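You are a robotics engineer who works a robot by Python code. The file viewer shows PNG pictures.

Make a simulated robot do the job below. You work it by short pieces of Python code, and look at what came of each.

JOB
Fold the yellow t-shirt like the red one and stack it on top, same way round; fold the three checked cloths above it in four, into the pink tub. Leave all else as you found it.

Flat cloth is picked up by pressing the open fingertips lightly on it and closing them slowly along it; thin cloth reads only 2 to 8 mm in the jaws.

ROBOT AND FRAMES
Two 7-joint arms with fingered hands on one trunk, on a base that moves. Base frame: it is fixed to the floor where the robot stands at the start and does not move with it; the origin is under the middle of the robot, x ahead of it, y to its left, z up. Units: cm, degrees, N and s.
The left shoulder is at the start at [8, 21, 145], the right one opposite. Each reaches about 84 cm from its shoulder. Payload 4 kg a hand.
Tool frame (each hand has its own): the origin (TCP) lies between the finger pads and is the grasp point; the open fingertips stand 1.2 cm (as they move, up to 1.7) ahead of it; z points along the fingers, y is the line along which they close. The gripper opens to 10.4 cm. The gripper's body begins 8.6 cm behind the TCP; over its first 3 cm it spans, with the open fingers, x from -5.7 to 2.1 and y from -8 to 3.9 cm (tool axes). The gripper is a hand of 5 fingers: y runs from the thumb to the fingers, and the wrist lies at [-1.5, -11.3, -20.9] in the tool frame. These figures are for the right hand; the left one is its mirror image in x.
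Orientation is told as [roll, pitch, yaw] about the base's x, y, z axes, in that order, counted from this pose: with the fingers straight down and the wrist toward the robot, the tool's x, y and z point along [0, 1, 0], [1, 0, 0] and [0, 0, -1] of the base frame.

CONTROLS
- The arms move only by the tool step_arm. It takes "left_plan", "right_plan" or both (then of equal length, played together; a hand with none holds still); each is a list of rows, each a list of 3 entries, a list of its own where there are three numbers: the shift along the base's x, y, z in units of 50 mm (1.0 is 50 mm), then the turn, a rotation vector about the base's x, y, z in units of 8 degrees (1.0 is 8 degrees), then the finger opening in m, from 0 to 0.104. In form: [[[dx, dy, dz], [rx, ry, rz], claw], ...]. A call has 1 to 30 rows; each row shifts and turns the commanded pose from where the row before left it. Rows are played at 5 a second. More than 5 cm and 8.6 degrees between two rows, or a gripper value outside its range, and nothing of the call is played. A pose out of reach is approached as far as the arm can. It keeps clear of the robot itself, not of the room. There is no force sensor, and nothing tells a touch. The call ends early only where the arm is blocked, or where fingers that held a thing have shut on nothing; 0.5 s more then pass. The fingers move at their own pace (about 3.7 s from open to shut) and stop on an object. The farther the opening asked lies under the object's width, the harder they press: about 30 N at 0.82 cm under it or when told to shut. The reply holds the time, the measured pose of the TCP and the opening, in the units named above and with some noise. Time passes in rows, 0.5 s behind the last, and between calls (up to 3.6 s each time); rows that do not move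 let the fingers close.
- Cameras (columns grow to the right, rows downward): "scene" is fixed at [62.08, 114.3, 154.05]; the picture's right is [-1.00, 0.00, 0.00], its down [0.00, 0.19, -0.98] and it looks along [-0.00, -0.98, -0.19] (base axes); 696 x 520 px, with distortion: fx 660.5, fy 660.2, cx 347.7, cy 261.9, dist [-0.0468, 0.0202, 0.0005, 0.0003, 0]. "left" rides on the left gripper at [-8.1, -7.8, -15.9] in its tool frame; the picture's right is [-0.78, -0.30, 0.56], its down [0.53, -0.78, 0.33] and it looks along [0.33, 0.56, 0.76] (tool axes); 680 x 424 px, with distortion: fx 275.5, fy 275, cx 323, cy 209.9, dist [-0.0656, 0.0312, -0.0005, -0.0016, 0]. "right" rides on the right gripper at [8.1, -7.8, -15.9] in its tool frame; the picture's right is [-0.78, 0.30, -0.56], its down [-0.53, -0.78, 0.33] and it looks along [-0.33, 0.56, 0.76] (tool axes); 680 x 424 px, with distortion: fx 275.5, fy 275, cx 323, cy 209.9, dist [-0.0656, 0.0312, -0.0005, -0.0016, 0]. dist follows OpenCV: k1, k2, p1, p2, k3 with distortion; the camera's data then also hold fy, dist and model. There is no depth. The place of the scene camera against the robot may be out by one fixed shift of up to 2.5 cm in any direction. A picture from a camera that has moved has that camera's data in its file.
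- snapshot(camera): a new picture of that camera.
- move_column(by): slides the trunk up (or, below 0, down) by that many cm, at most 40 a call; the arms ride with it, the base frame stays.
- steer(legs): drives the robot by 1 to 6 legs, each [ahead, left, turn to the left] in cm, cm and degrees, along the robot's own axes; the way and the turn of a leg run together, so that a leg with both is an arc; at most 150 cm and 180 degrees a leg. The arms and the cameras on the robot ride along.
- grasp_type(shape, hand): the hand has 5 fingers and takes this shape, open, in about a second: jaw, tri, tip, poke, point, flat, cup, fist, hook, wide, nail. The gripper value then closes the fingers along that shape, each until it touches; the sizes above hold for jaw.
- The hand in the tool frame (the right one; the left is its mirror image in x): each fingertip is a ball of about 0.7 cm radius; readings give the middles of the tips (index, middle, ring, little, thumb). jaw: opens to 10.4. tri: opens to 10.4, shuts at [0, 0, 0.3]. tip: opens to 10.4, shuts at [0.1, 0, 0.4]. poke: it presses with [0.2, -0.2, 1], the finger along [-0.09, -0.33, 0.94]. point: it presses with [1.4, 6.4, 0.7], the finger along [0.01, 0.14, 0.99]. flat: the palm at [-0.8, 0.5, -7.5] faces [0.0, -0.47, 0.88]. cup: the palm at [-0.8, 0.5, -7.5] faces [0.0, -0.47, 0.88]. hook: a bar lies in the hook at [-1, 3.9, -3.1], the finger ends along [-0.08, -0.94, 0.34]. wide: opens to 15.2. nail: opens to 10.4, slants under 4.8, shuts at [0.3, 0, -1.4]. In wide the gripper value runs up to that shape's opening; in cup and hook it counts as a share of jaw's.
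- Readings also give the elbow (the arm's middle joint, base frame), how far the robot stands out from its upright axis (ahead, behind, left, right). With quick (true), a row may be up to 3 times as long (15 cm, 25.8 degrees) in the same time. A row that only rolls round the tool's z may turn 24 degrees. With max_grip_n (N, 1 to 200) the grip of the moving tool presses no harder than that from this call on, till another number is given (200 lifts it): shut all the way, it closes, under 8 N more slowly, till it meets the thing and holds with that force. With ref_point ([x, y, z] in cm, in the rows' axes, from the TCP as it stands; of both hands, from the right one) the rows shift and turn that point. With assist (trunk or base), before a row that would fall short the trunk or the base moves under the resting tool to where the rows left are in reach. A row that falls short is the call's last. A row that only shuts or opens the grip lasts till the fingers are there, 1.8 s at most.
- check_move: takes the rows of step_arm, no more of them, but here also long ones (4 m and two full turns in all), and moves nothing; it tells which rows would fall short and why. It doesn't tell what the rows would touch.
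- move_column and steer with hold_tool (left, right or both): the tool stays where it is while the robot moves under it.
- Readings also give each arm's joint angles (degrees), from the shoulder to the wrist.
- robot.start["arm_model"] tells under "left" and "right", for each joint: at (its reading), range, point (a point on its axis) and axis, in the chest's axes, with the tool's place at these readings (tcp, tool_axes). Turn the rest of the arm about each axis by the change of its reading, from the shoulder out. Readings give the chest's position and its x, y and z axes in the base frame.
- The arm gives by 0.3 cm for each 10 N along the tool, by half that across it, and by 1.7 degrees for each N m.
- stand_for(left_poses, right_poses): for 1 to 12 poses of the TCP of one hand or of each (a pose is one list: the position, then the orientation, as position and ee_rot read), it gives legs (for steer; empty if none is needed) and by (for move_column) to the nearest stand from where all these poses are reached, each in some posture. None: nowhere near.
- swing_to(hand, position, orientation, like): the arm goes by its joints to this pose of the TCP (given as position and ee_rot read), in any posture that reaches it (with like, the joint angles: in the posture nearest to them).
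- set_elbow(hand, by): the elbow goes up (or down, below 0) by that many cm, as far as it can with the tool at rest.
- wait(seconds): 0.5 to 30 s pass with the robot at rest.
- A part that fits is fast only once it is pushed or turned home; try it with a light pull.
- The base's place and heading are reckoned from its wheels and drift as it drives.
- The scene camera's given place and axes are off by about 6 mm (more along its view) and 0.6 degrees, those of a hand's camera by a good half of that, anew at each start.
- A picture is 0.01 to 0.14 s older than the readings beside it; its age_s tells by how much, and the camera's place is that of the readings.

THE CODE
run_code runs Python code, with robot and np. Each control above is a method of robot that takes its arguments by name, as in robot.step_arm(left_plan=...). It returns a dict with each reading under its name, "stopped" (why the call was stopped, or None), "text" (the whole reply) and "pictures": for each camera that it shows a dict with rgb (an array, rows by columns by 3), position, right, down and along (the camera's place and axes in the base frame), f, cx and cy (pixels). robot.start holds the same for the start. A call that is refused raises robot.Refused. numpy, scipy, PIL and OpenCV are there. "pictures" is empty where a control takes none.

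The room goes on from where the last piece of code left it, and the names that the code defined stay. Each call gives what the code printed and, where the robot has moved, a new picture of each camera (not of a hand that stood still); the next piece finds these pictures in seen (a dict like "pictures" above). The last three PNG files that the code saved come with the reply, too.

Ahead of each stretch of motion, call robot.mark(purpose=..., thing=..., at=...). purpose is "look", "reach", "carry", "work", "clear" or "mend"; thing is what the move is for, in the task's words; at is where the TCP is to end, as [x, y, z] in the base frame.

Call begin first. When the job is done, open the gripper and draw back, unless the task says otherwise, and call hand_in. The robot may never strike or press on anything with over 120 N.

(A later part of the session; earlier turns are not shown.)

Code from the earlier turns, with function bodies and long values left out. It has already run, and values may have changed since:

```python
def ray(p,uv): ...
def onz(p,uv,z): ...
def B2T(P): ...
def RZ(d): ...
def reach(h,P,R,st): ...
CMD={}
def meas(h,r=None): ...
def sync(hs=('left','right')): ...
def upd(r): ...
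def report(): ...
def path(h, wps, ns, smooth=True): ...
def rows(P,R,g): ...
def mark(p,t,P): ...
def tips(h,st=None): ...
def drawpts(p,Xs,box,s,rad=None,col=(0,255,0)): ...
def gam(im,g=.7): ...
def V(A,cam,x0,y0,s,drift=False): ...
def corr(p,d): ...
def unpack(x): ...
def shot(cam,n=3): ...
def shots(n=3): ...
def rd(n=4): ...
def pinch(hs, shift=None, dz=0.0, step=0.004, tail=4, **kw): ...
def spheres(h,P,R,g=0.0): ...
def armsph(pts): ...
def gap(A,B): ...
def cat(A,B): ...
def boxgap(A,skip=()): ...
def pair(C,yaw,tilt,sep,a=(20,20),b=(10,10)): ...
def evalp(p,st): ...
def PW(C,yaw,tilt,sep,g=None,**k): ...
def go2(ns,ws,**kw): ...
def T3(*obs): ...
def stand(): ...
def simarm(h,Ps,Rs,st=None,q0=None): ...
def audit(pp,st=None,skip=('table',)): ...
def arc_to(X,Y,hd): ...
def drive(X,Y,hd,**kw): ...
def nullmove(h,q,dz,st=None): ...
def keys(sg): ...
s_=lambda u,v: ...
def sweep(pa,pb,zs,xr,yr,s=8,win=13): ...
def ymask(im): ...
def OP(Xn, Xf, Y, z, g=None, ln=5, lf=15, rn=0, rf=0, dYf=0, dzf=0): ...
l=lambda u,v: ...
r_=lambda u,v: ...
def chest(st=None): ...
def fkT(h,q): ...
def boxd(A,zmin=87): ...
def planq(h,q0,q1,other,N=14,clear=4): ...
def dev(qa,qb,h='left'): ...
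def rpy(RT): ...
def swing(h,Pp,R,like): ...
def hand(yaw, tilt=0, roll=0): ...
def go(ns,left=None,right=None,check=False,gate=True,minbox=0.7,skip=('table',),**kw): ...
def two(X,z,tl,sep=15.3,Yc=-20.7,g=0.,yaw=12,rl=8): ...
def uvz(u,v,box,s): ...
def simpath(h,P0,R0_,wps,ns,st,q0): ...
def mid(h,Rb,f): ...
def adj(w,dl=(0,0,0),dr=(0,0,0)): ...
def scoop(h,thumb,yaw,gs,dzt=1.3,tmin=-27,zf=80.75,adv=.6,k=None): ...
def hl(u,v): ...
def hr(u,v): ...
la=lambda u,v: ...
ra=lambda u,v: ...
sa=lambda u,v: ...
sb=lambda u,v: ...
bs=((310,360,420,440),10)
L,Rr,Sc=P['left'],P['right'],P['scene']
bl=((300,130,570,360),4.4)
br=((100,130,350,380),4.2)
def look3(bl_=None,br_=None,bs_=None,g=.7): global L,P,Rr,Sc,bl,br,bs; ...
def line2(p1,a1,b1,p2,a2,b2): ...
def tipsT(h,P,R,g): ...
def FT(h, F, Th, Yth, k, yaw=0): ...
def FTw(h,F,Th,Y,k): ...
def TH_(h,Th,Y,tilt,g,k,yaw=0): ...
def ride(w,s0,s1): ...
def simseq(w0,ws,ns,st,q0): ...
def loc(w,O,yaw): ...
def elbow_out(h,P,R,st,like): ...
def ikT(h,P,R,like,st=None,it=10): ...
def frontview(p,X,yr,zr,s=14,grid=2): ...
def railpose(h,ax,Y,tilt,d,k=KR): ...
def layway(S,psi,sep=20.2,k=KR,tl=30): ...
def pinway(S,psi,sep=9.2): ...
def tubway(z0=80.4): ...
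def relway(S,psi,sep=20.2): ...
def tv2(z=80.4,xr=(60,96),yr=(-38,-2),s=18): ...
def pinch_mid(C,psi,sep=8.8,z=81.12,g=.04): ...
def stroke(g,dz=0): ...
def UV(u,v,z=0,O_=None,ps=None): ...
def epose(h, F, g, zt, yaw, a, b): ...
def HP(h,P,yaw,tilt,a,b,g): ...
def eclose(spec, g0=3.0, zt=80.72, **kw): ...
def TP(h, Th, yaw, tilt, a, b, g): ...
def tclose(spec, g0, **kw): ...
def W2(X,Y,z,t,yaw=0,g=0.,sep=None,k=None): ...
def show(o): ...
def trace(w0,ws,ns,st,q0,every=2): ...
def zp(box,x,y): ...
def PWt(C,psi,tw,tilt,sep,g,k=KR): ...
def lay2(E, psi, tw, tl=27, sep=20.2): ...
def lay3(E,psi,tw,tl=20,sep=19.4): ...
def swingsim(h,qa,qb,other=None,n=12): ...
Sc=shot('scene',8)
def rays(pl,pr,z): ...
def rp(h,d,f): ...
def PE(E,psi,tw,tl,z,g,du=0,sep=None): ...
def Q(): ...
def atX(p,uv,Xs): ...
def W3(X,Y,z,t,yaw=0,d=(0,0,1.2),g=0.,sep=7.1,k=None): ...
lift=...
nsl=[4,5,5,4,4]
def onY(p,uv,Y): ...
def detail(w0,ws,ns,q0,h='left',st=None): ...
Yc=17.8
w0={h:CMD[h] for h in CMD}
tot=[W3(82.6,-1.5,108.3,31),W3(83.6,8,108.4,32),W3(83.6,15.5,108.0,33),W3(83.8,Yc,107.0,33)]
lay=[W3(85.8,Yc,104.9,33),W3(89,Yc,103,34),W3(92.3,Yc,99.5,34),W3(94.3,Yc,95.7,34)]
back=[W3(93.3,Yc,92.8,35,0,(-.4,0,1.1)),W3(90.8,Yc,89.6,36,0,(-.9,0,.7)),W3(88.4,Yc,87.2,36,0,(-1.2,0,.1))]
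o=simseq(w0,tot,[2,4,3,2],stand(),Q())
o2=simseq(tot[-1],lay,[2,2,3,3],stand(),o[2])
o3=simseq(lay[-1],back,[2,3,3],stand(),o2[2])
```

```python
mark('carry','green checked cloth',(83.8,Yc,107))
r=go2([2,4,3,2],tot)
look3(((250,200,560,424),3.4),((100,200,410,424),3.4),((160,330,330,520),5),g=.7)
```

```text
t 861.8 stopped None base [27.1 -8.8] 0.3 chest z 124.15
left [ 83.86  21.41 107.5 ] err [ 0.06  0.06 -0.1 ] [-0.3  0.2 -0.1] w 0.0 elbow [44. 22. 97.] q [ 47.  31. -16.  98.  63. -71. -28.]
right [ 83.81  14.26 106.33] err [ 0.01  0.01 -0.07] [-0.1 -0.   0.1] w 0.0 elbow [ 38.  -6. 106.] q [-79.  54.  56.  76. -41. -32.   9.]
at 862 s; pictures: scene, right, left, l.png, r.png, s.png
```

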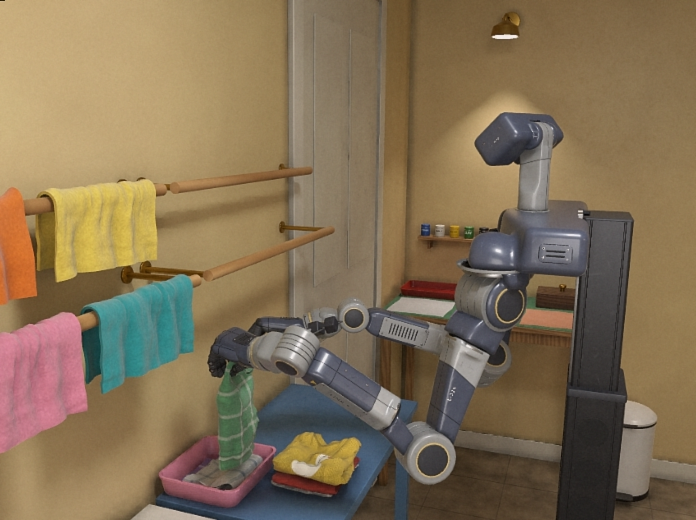

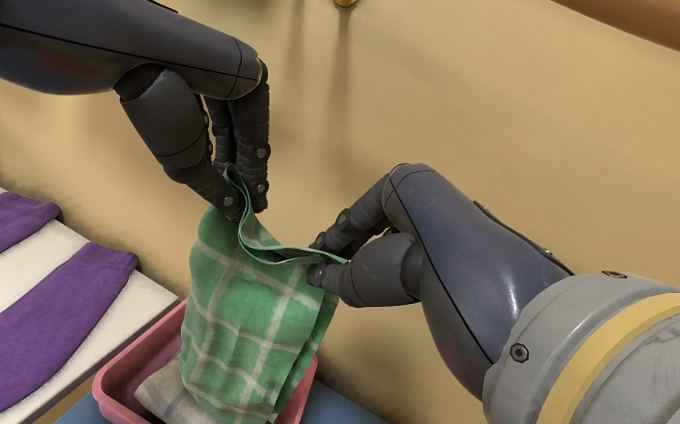

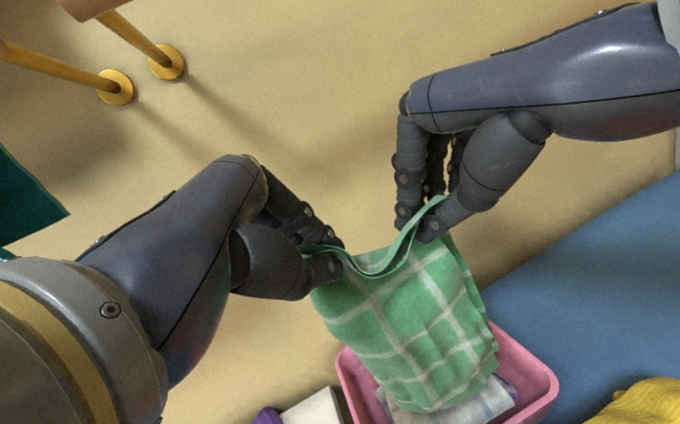

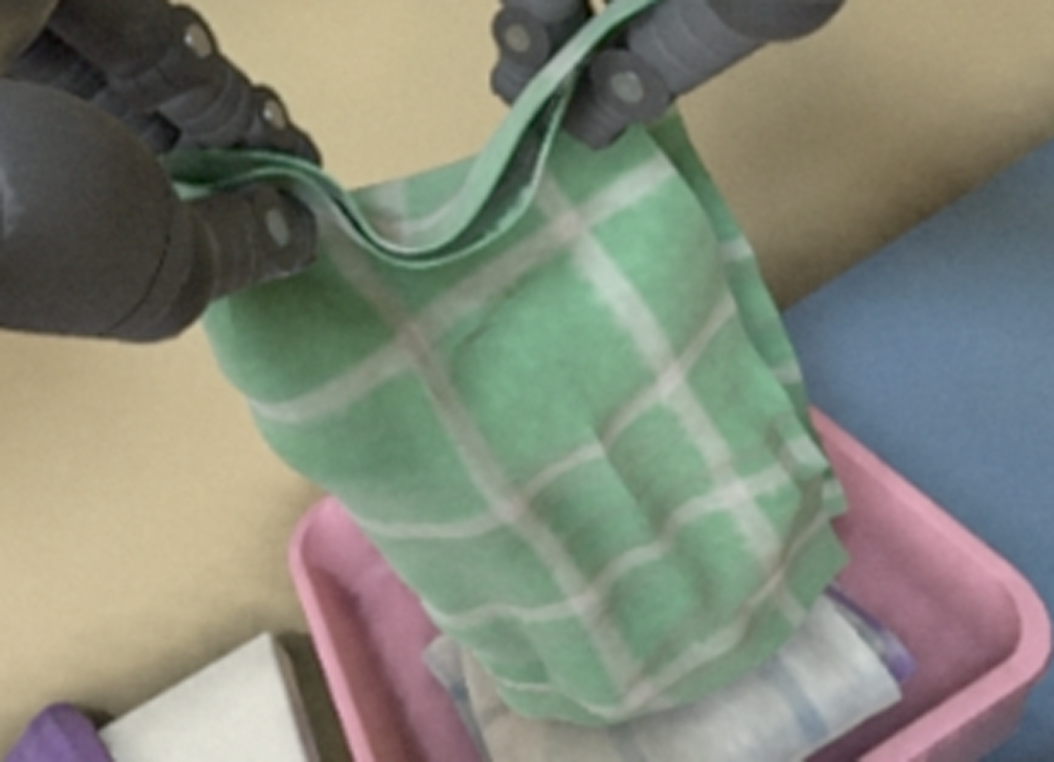

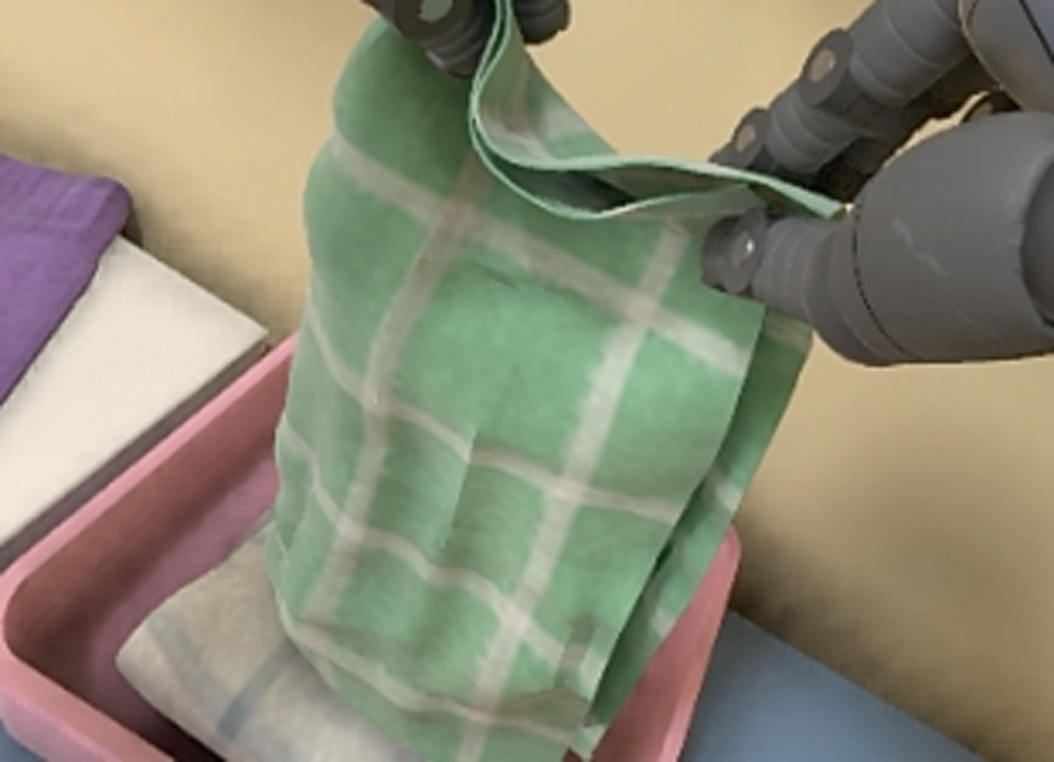

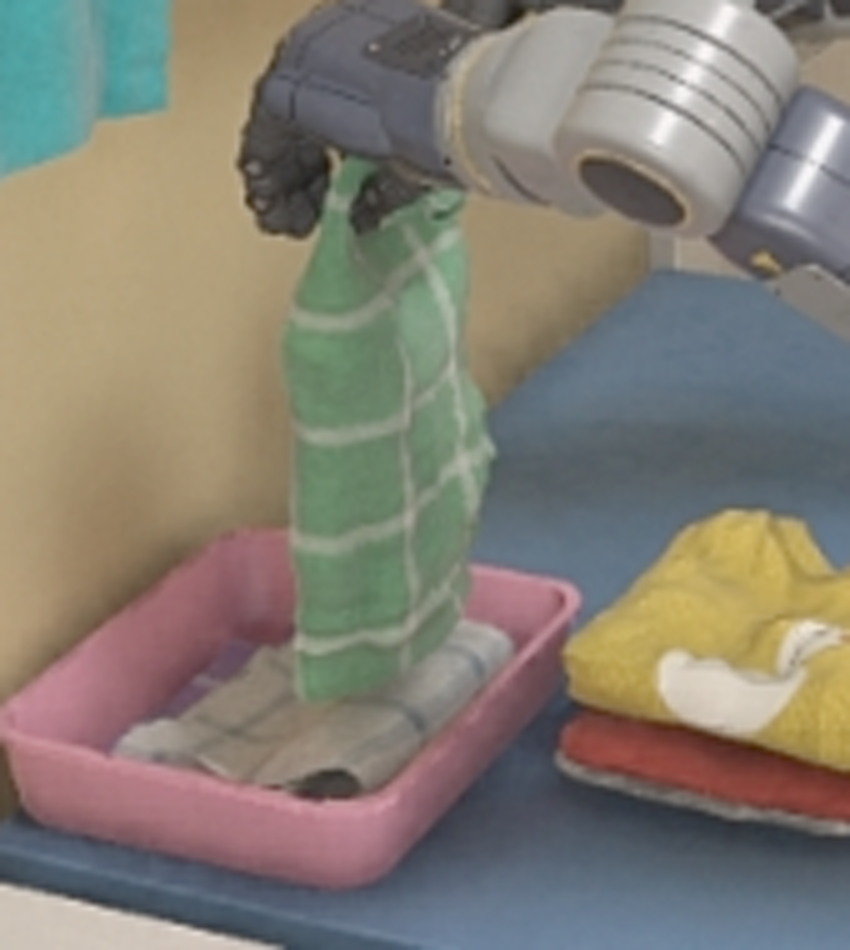

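```python
for a,b in [((620,716),(400,690)),((805,622),(460,615)),((500,700),(302,697))]:
    print(a,T3((L,zp(bl,*a)),(Sc,zp(bs,*b))))
mark('work','green checked cloth',(89,Yc,103))
r=go2([3,3],[W3(85.6,Yc,104.8,33),W3(89,Yc,103,34)])
look3()
```

```text
(620, 716) (array([83.9, 19.6, 85.2]), [0.23, 0.23])
(805, 622) (array([83.8, 13.4, 85.3]), [0.31, 0.31])
(500, 700) (array([86.2, 22.7, 85.7]), [0.18, 0.18])
t 863.9 stopped None base [27.1 -8.8] 0.3 chest z 124.09
left [ 89.02  21.34 103.52] err [ 0.02 -0.01 -0.08] [-0.1  0.2 -0.3] w 0.0 elbow [46. 22. 98.] q [ 42.  33. -17.  85.  64. -62. -37.]
right [ 88.94  14.26 102.33] err [-0.06  0.01 -0.07] [0.  0.3 0.1] w 0.0 elbow [ 42.  -7. 106.] q [-70.  55.  56.  62. -38. -22.   7.]
at 864 s; pictures: scene, right, left, l.png, r.png, s.png
```

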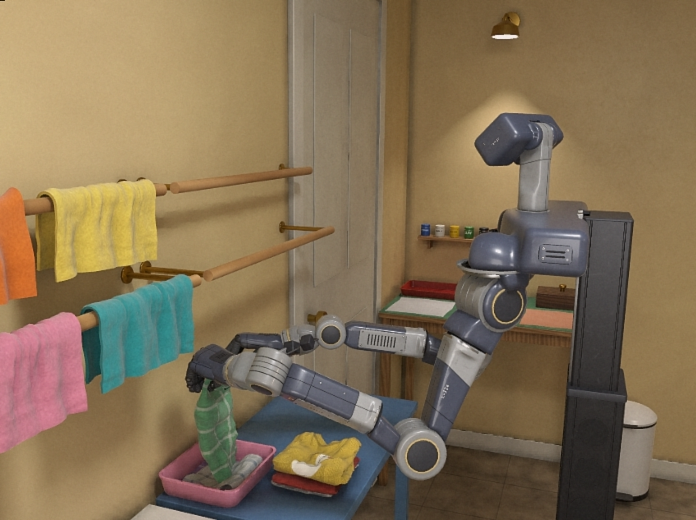

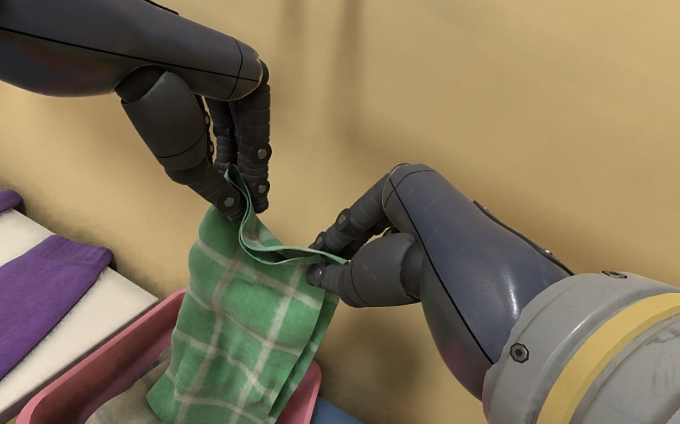

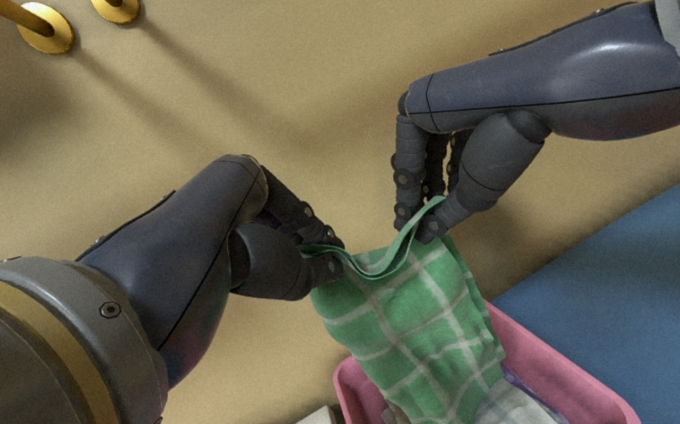

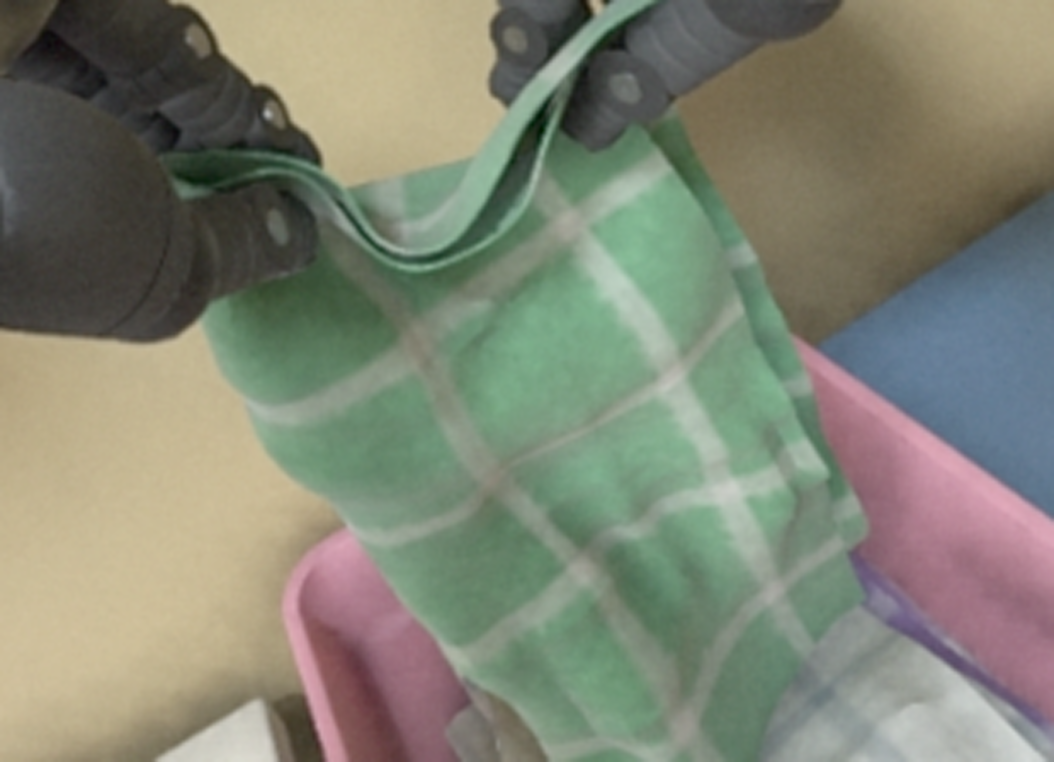

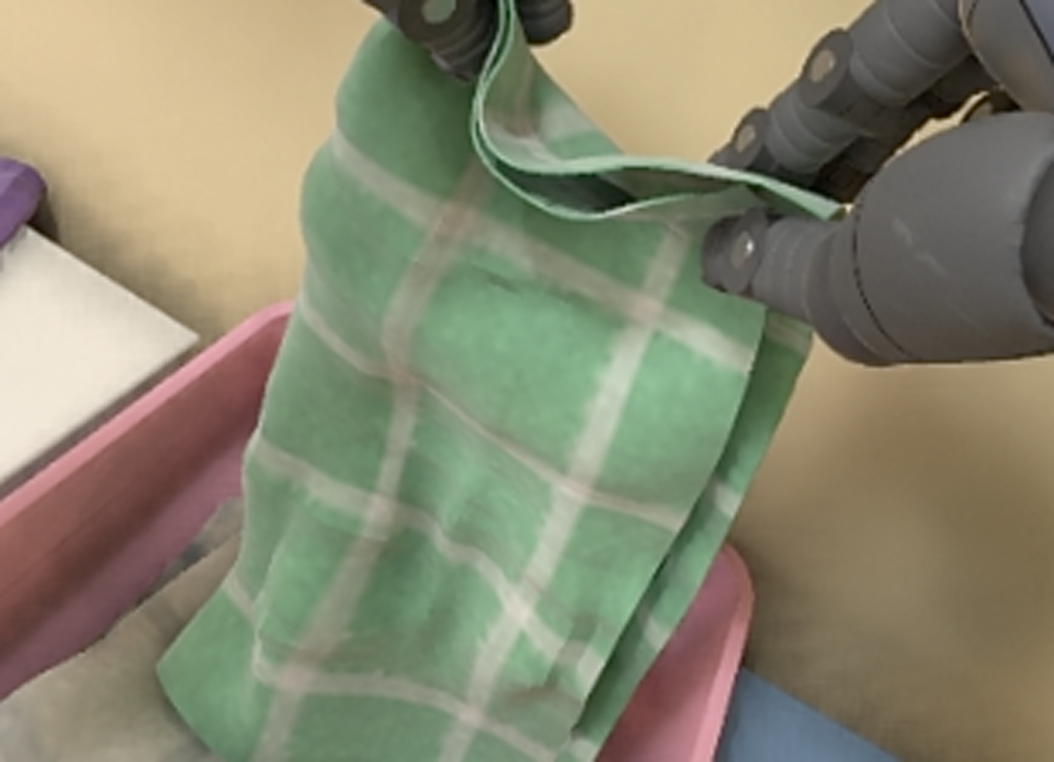

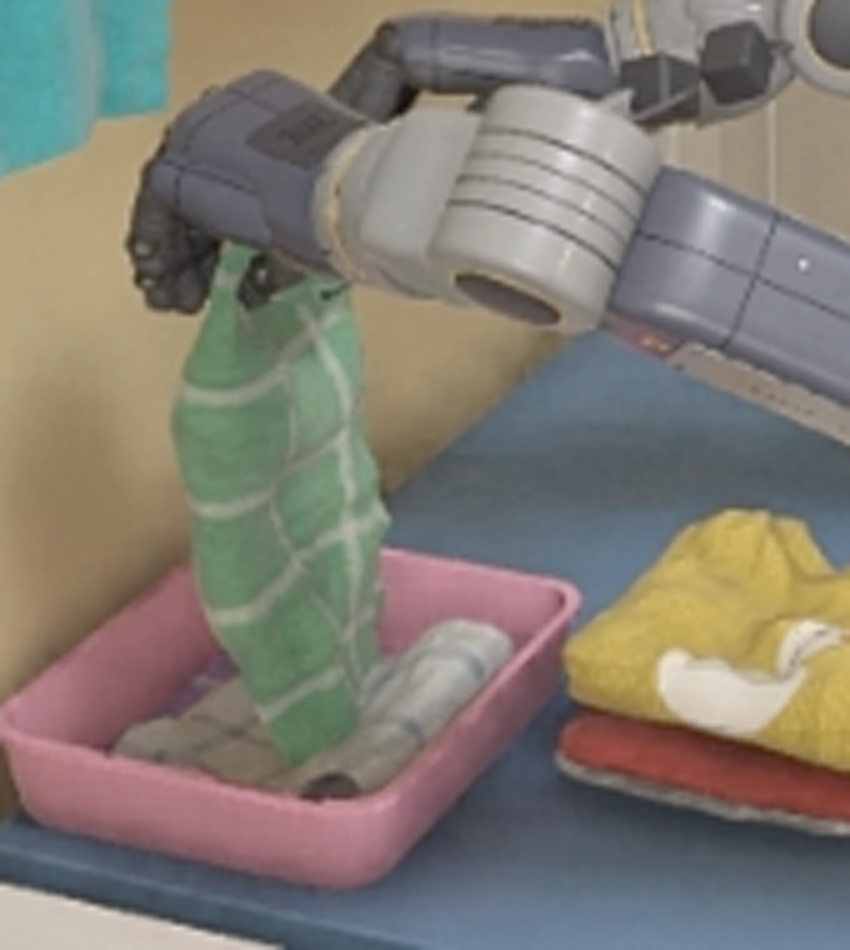

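```python
print('L corner',T3((Rr,zp(br,158,670)),(Sc,zp(bs,295,765))))
print('stripe L',T3((L,zp(bl,685,725)),(Rr,zp(br,295,680))))
print('stripe R',T3((L,zp(bl,770,590)),(Rr,zp(br,472,718))))
print('2nd',T3((L,zp(bl,583,572)),(Rr,zp(br,378,515))),T3((L,zp(bl,728,495)),(Rr,zp(br,517,612))))
print('mid',T3((L,zp(bl,495,480)),(Rr,zp(br,400,375))),T3((L,zp(bl,673,380)),(Rr,zp(br,572,490))))
for a in [(862,600),(812,655),(765,740),(865,540)]:
    print(a,[B2T(onz(L,zp(bl,*a),z)).round(1).tolist() for z in (82.3,83,84)])
print(T3((L,zp(bl,765,735)),(Sc,zp(bs,358,725))))
```

```text
L corner (array([86.8, 22.2, 82.3]), [0.31, 0.31])
stripe L (array([86.3, 18.5, 85.4]), [0.01, 0.01])
stripe R (array([88.7, 14.1, 83.8]), [0.01, 0.01])
2nd (array([88.3, 18.8, 89.4]), [0.0, 0.0]) (array([88.1, 14.5, 89.1]), [0.05, 0.05])
mid (array([88.2, 19.7, 93.9]), [0.04, 0.04]) (array([88. , 14.8, 93.8]), [0.04, 0.04])
(862, 600) [[88.1, 11.9, 82.3], [87.7, 12.1, 83.0], [87.2, 12.4, 84.0]]
(812, 655) [[87.6, 14.1, 82.3], [87.3, 14.3, 83.0], [86.7, 14.5, 84.0]]
(765, 740) [[86.6, 16.7, 82.3], [86.2, 16.8, 83.0], [85.7, 16.9, 84.0]]
(865, 540) [[89.4, 10.5, 82.3], [89.0, 10.7, 83.0], [88.4, 11.1, 84.0]]
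(array([87.4, 16.4, 81.1]), [0.1, 0.1])
at 864 s; pictures: none, as the robot has not moved
```

```python
mark('mend','green checked cloth',(82.3,Yc,105.4))
r=go2([3,3,2,3],[W3(87.3,Yc,106.8,33,2),W3(83.4,Yc,107.8,33,4),W3(82.0,Yc,107.3,33,5),W3(82.2,Yc,105.3,33,5)])
look3()
```

```text
t 866.8 stopped None base [27.1 -8.8] 0.3 chest z 124.09
left [ 81.99  21.36 105.79] err [ 0.1   0.02 -0.11] [-0.2  0.5 -0.2] w 0.0 elbow [42. 20. 96.] q [ 47.  24. -15. 104.  58. -69. -27.]
right [ 82.48  14.19 104.63] err [-0.03 -0.08 -0.07] [-0.   0.2 -0.1] w 0.0 elbow [ 38.  -8. 103.] q [-79.  49.  54.  79. -28. -34.   2.]
at 867 s; pictures: scene, right, left, l.png, r.png, s.png
```

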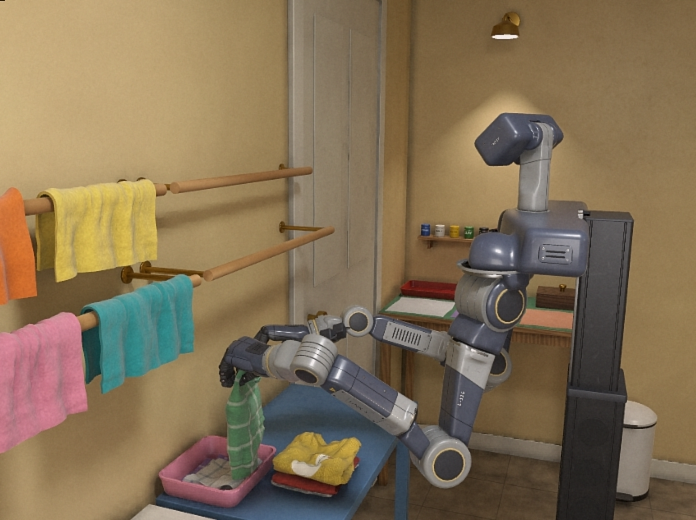

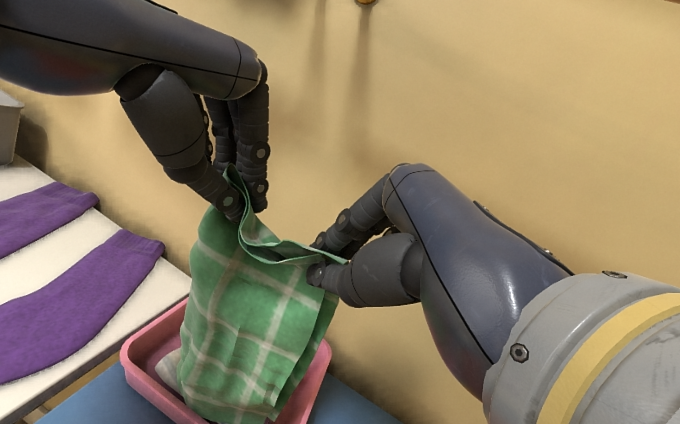

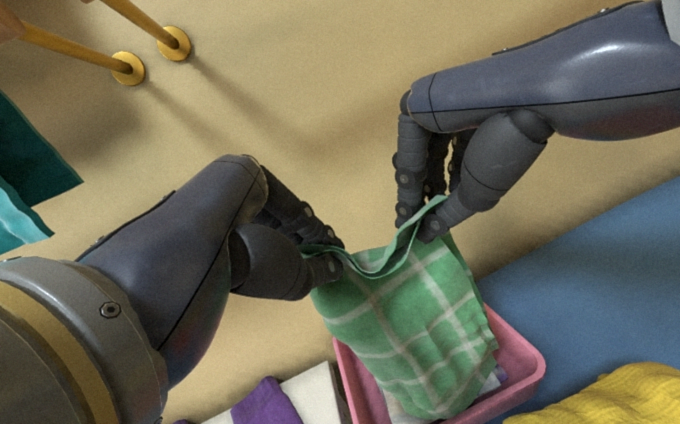

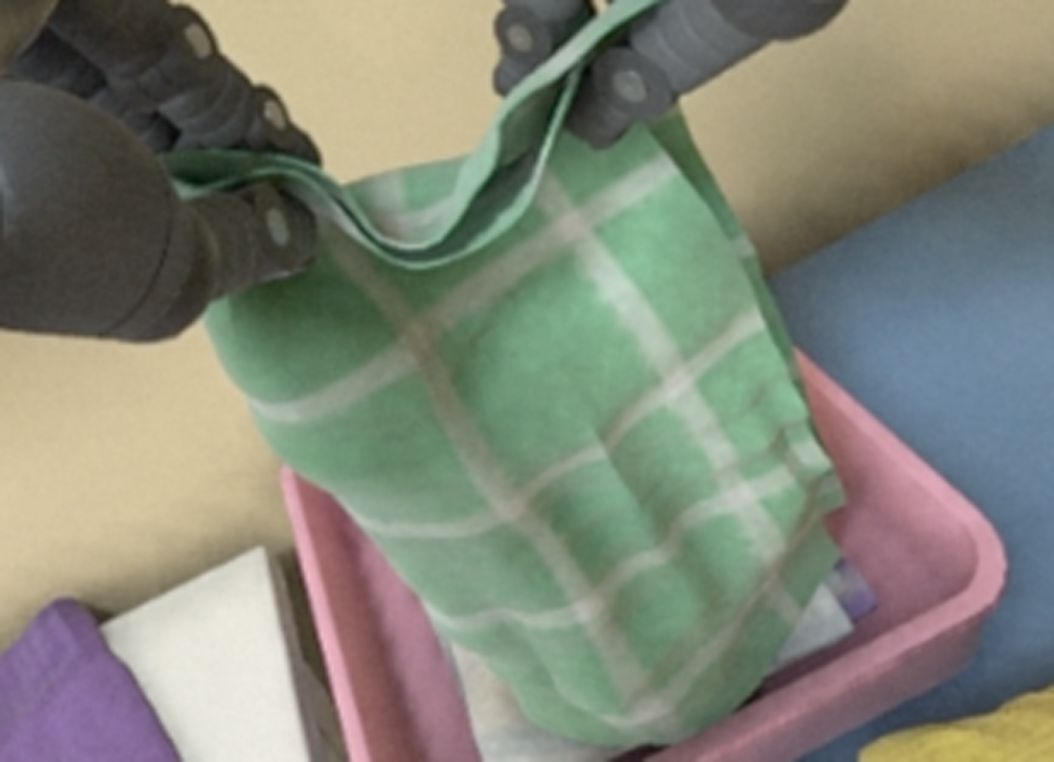

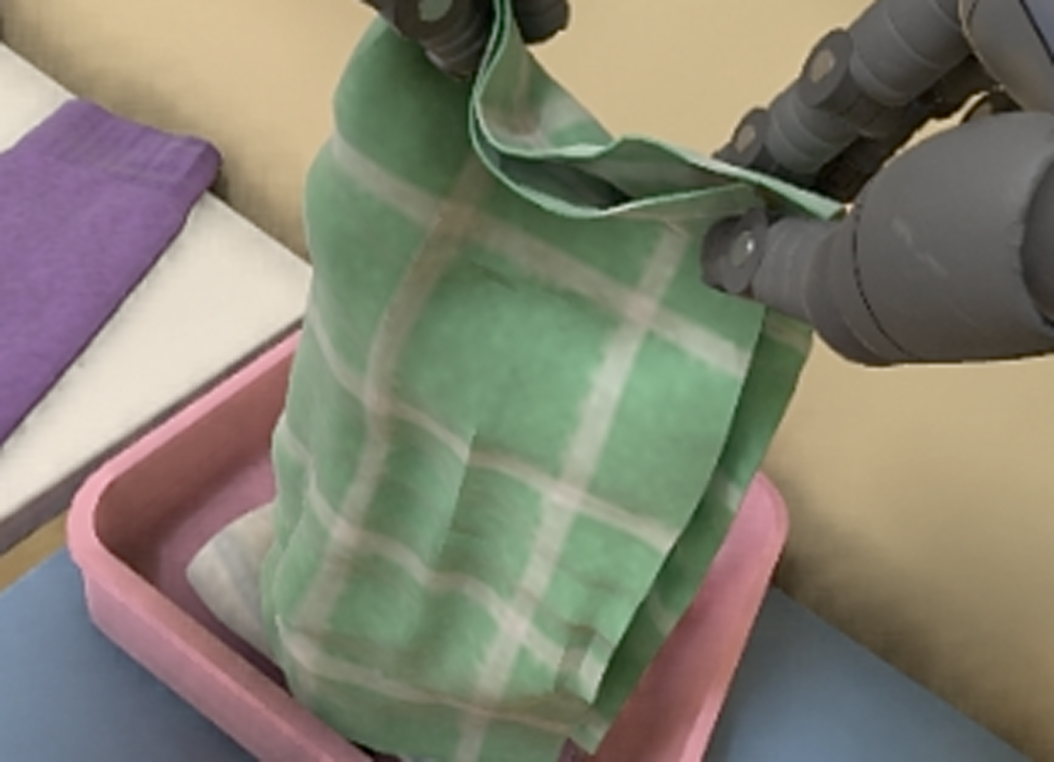

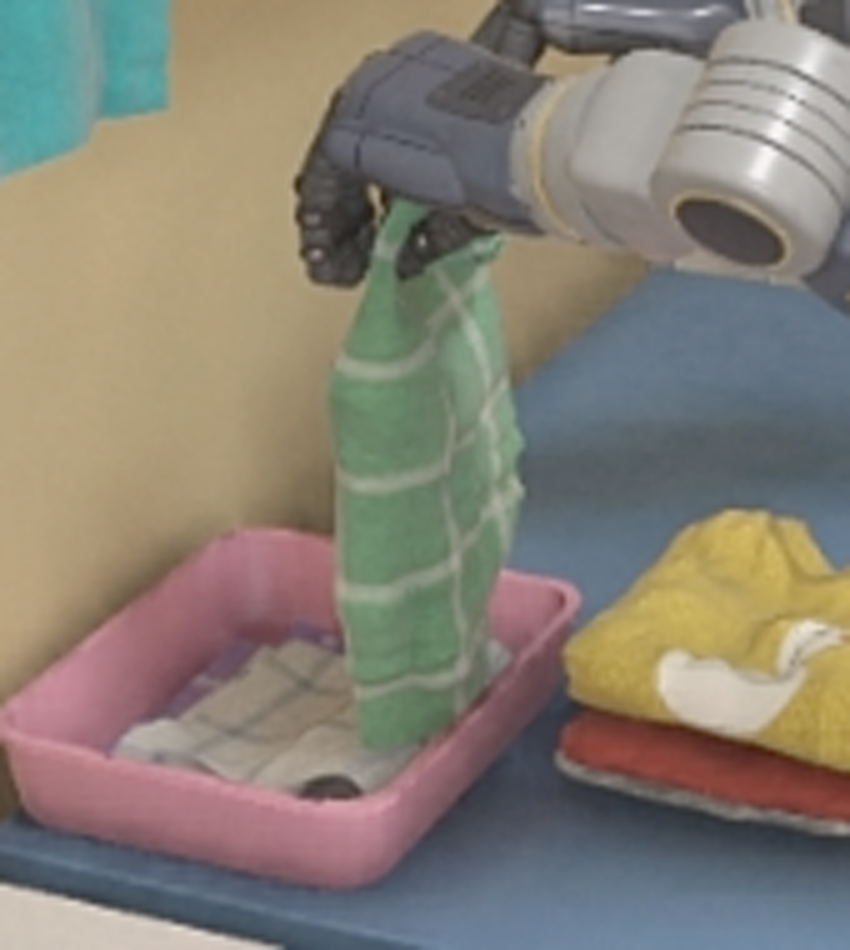

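```python
mark('work','green checked cloth',(91,Yc,99.8))
r=go2([3,3,2],[W3(85.2,Yc,104.2,33,3),W3(88.7,Yc,102.1,33,1),W3(91,Yc,99.8,33,0)])
look3()
```

```text
t 869.1 stopped None base [27.1 -8.8] 0.3 chest z 124.03
left [ 91.07  21.4  100.27] err [ 0.07  0.05 -0.13] [-0.2 -0.1 -0. ] w 0.0 elbow [46. 22. 98.] q [ 40.  33. -18.  77.  67. -57. -42.]
right [90.88 14.29 99.16] err [-0.12  0.04 -0.04] [-0.1  0.2 -0. ] w 0.0 elbow [ 44.  -7. 106.] q [-66.  56.  57.  54. -39. -17.   8.]
at 869 s; pictures: scene, right, left, l.png, r.png, s.png
```

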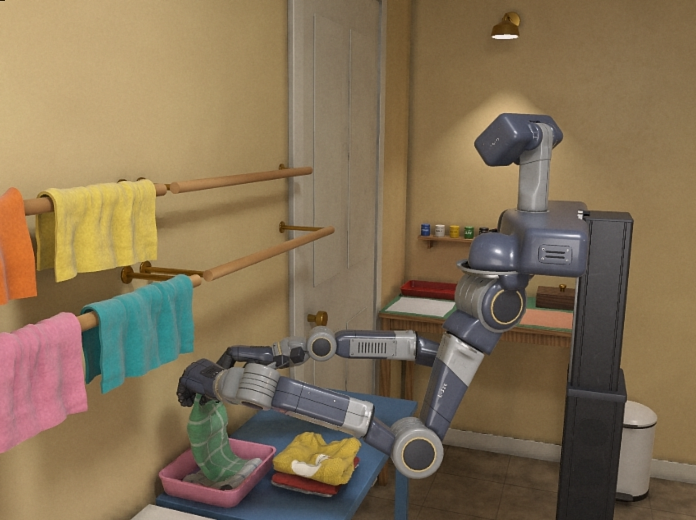

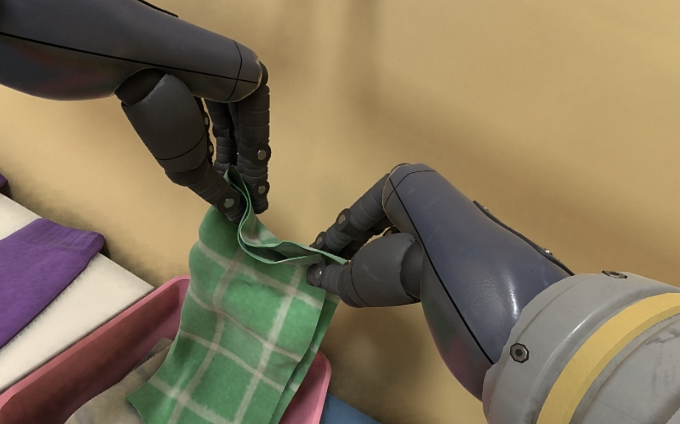

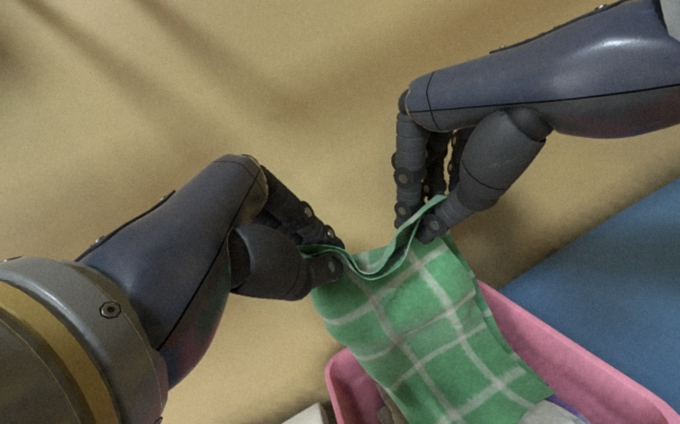

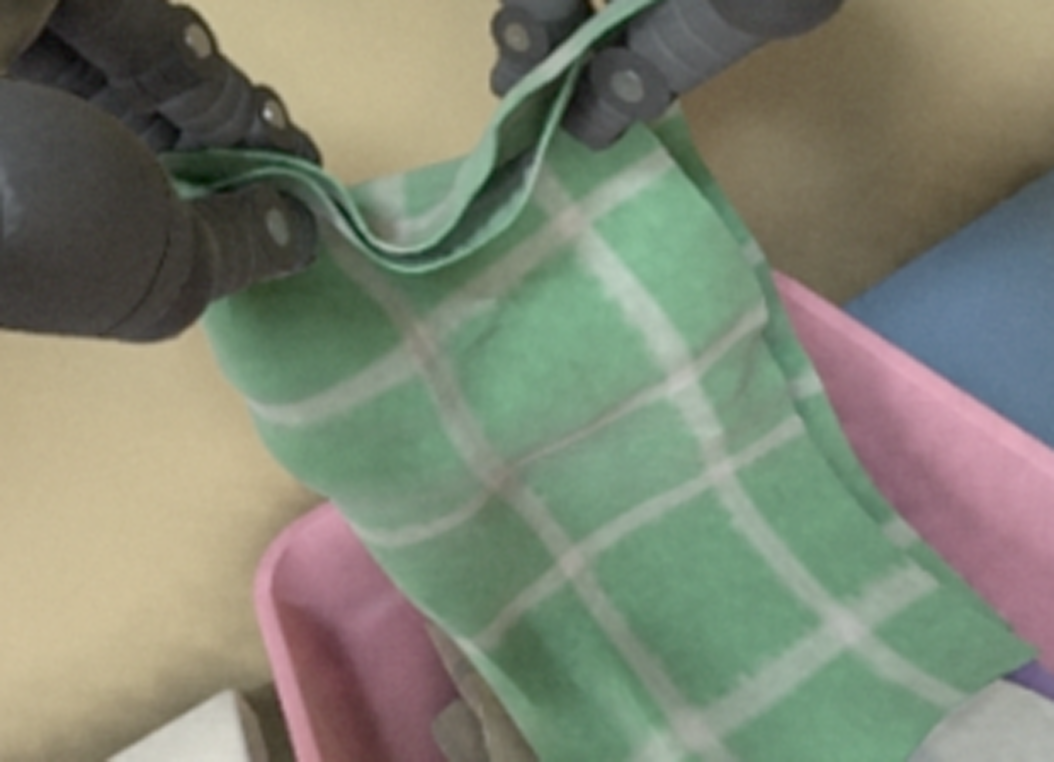

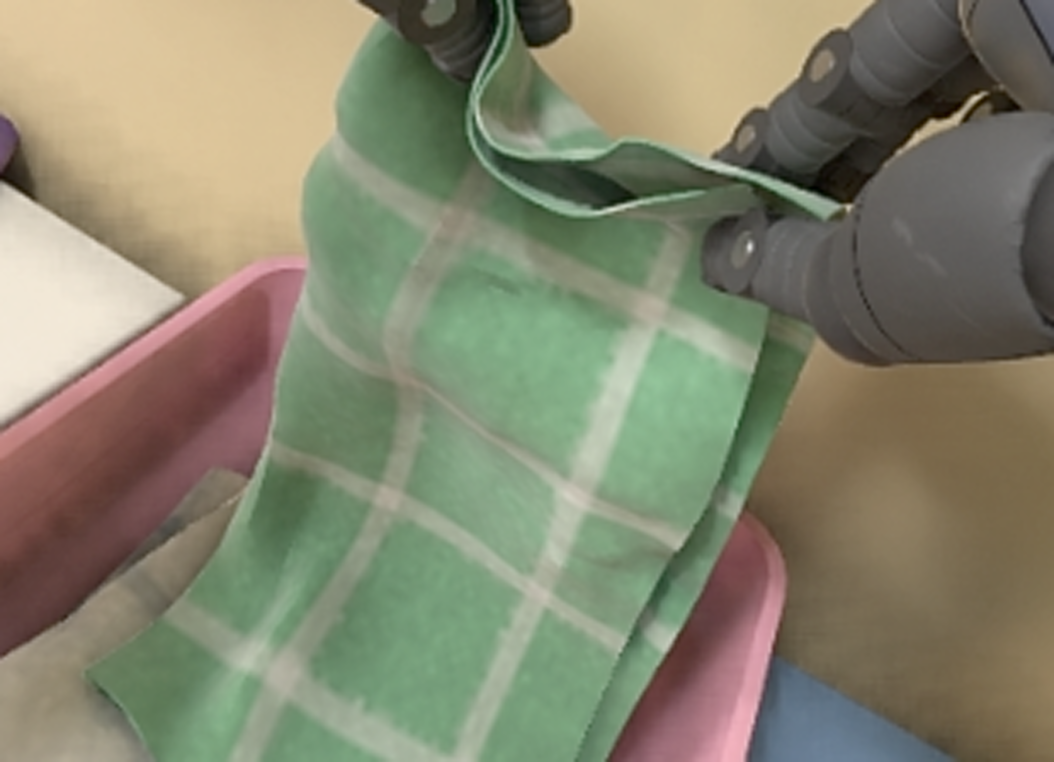

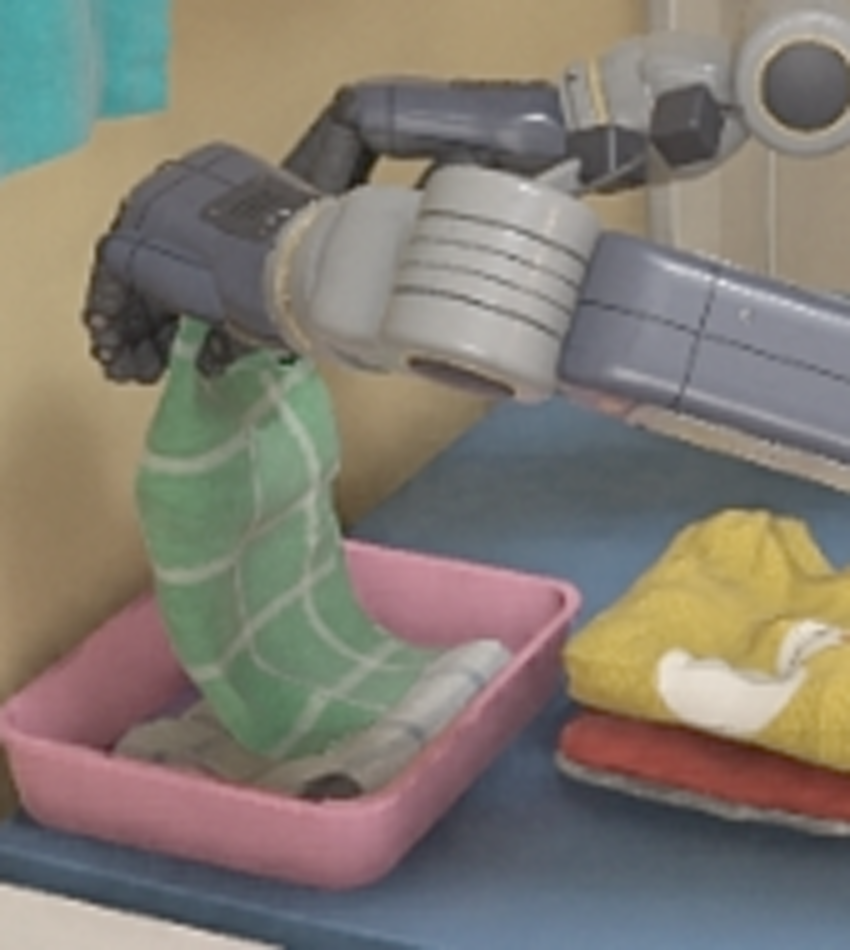

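```python
print('L corner',T3((Rr,zp(br,88,672)),(Sc,zp(bs,318,760))))
print('R corner',T3((L,zp(bl,1037,655)),(Sc,zp(bs,445,652))))
print('stripe L',T3((L,zp(bl,690,728)),(Rr,zp(br,283,675))))
print('stripe R',T3((L,zp(bl,845,628)),(Sc,zp(bs,362,672))))
print('2nd',T3((L,zp(bl,568,562)),(Rr,zp(br,388,497))),T3((L,zp(bl,718,470)),(Rr,zp(br,540,593))))
print('mid',T3((L,zp(bl,497,478)),(Rr,zp(br,403,378))),T3((L,zp(bl,680,380)),(Rr,zp(br,572,492))))
for a in [(1037,655),(960,705),(915,750)]:
    print(a,[B2T(onz(L,zp(bl,*a),z)).round(1).tolist() for z in (82.3,83,84)])
for a in [(88,672),(150,755)]:
    print(a,[B2T(onz(Rr,zp(br,*a),z)).round(1).tolist() for z in (82.3,83,84)])
```

```text
L corner (array([85.7, 22.5, 83. ]), [0.18, 0.18])
R corner (array([85.9, 10.7, 81.9]), [0.36, 0.36])
stripe L (array([87.1, 18.6, 83.8]), [0.01, 0.01])
stripe R (array([88.5, 13.7, 81.9]), [0.35, 0.35])
2nd (array([90.8, 19. , 86. ]), [0.03, 0.03]) (array([90.8, 14.2, 85.8]), [0.03, 0.03])
mid (array([90.2, 19.7, 90.6]), [0.01, 0.01]) (array([89.6, 14.8, 90.8]), [0.04, 0.04])
(1037, 655) [[85.4, 10.8, 82.3], [85.1, 11.1, 83.0], [84.7, 11.5, 84.0]]
(960, 705) [[85.4, 13.0, 82.3], [85.1, 13.2, 83.0], [84.7, 13.5, 84.0]]
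(915, 750) [[85.2, 14.5, 82.3], [84.9, 14.7, 83.0], [84.5, 14.9, 84.0]]
(88, 672) [[85.8, 22.6, 82.3], [85.5, 22.4, 83.0], [85.0, 22.1, 84.0]]
(150, 755) [[85.2, 20.2, 82.3], [84.9, 20.0, 83.0], [84.4, 19.8, 84.0]]
at 869 s; pictures: none, as the robot has not moved
```

```python
mark('work','green checked cloth',(92.7,Yc,90.3))
r=go2([3,2,2],[W3(93.8,Yc,96,33,0),W3(94.1,Yc,93.0,34,0,(-.2,0,1.15)),W3(92.7,Yc,90.3,35,0,(-.6,0,.9))])
look3(((250,200,600,424),3),((60,200,410,424),3),((150,380,300,520),6),g=.7)
```

```text
t 871.8 stopped None base [27.1 -8.8] 0.3 chest z 124.03
left [92.39 21.3  90.75] err [-0.01 -0.05  0.  ] [ 0.   0.3 -0.2] w 0.0 elbow [45. 20. 97.] q [ 36.  30. -14.  62.  78. -50. -64.]
right [92.91 14.31 89.84] err [-0.09  0.06 -0.01] [ 0.1  0.3 -0. ] w 0.0 elbow [ 47.  -7. 108.] q [-58.  59.  78.  32. -57.   7.   6.]
at 872 s; pictures: scene, right, left, l.png, r.png, s.png
```

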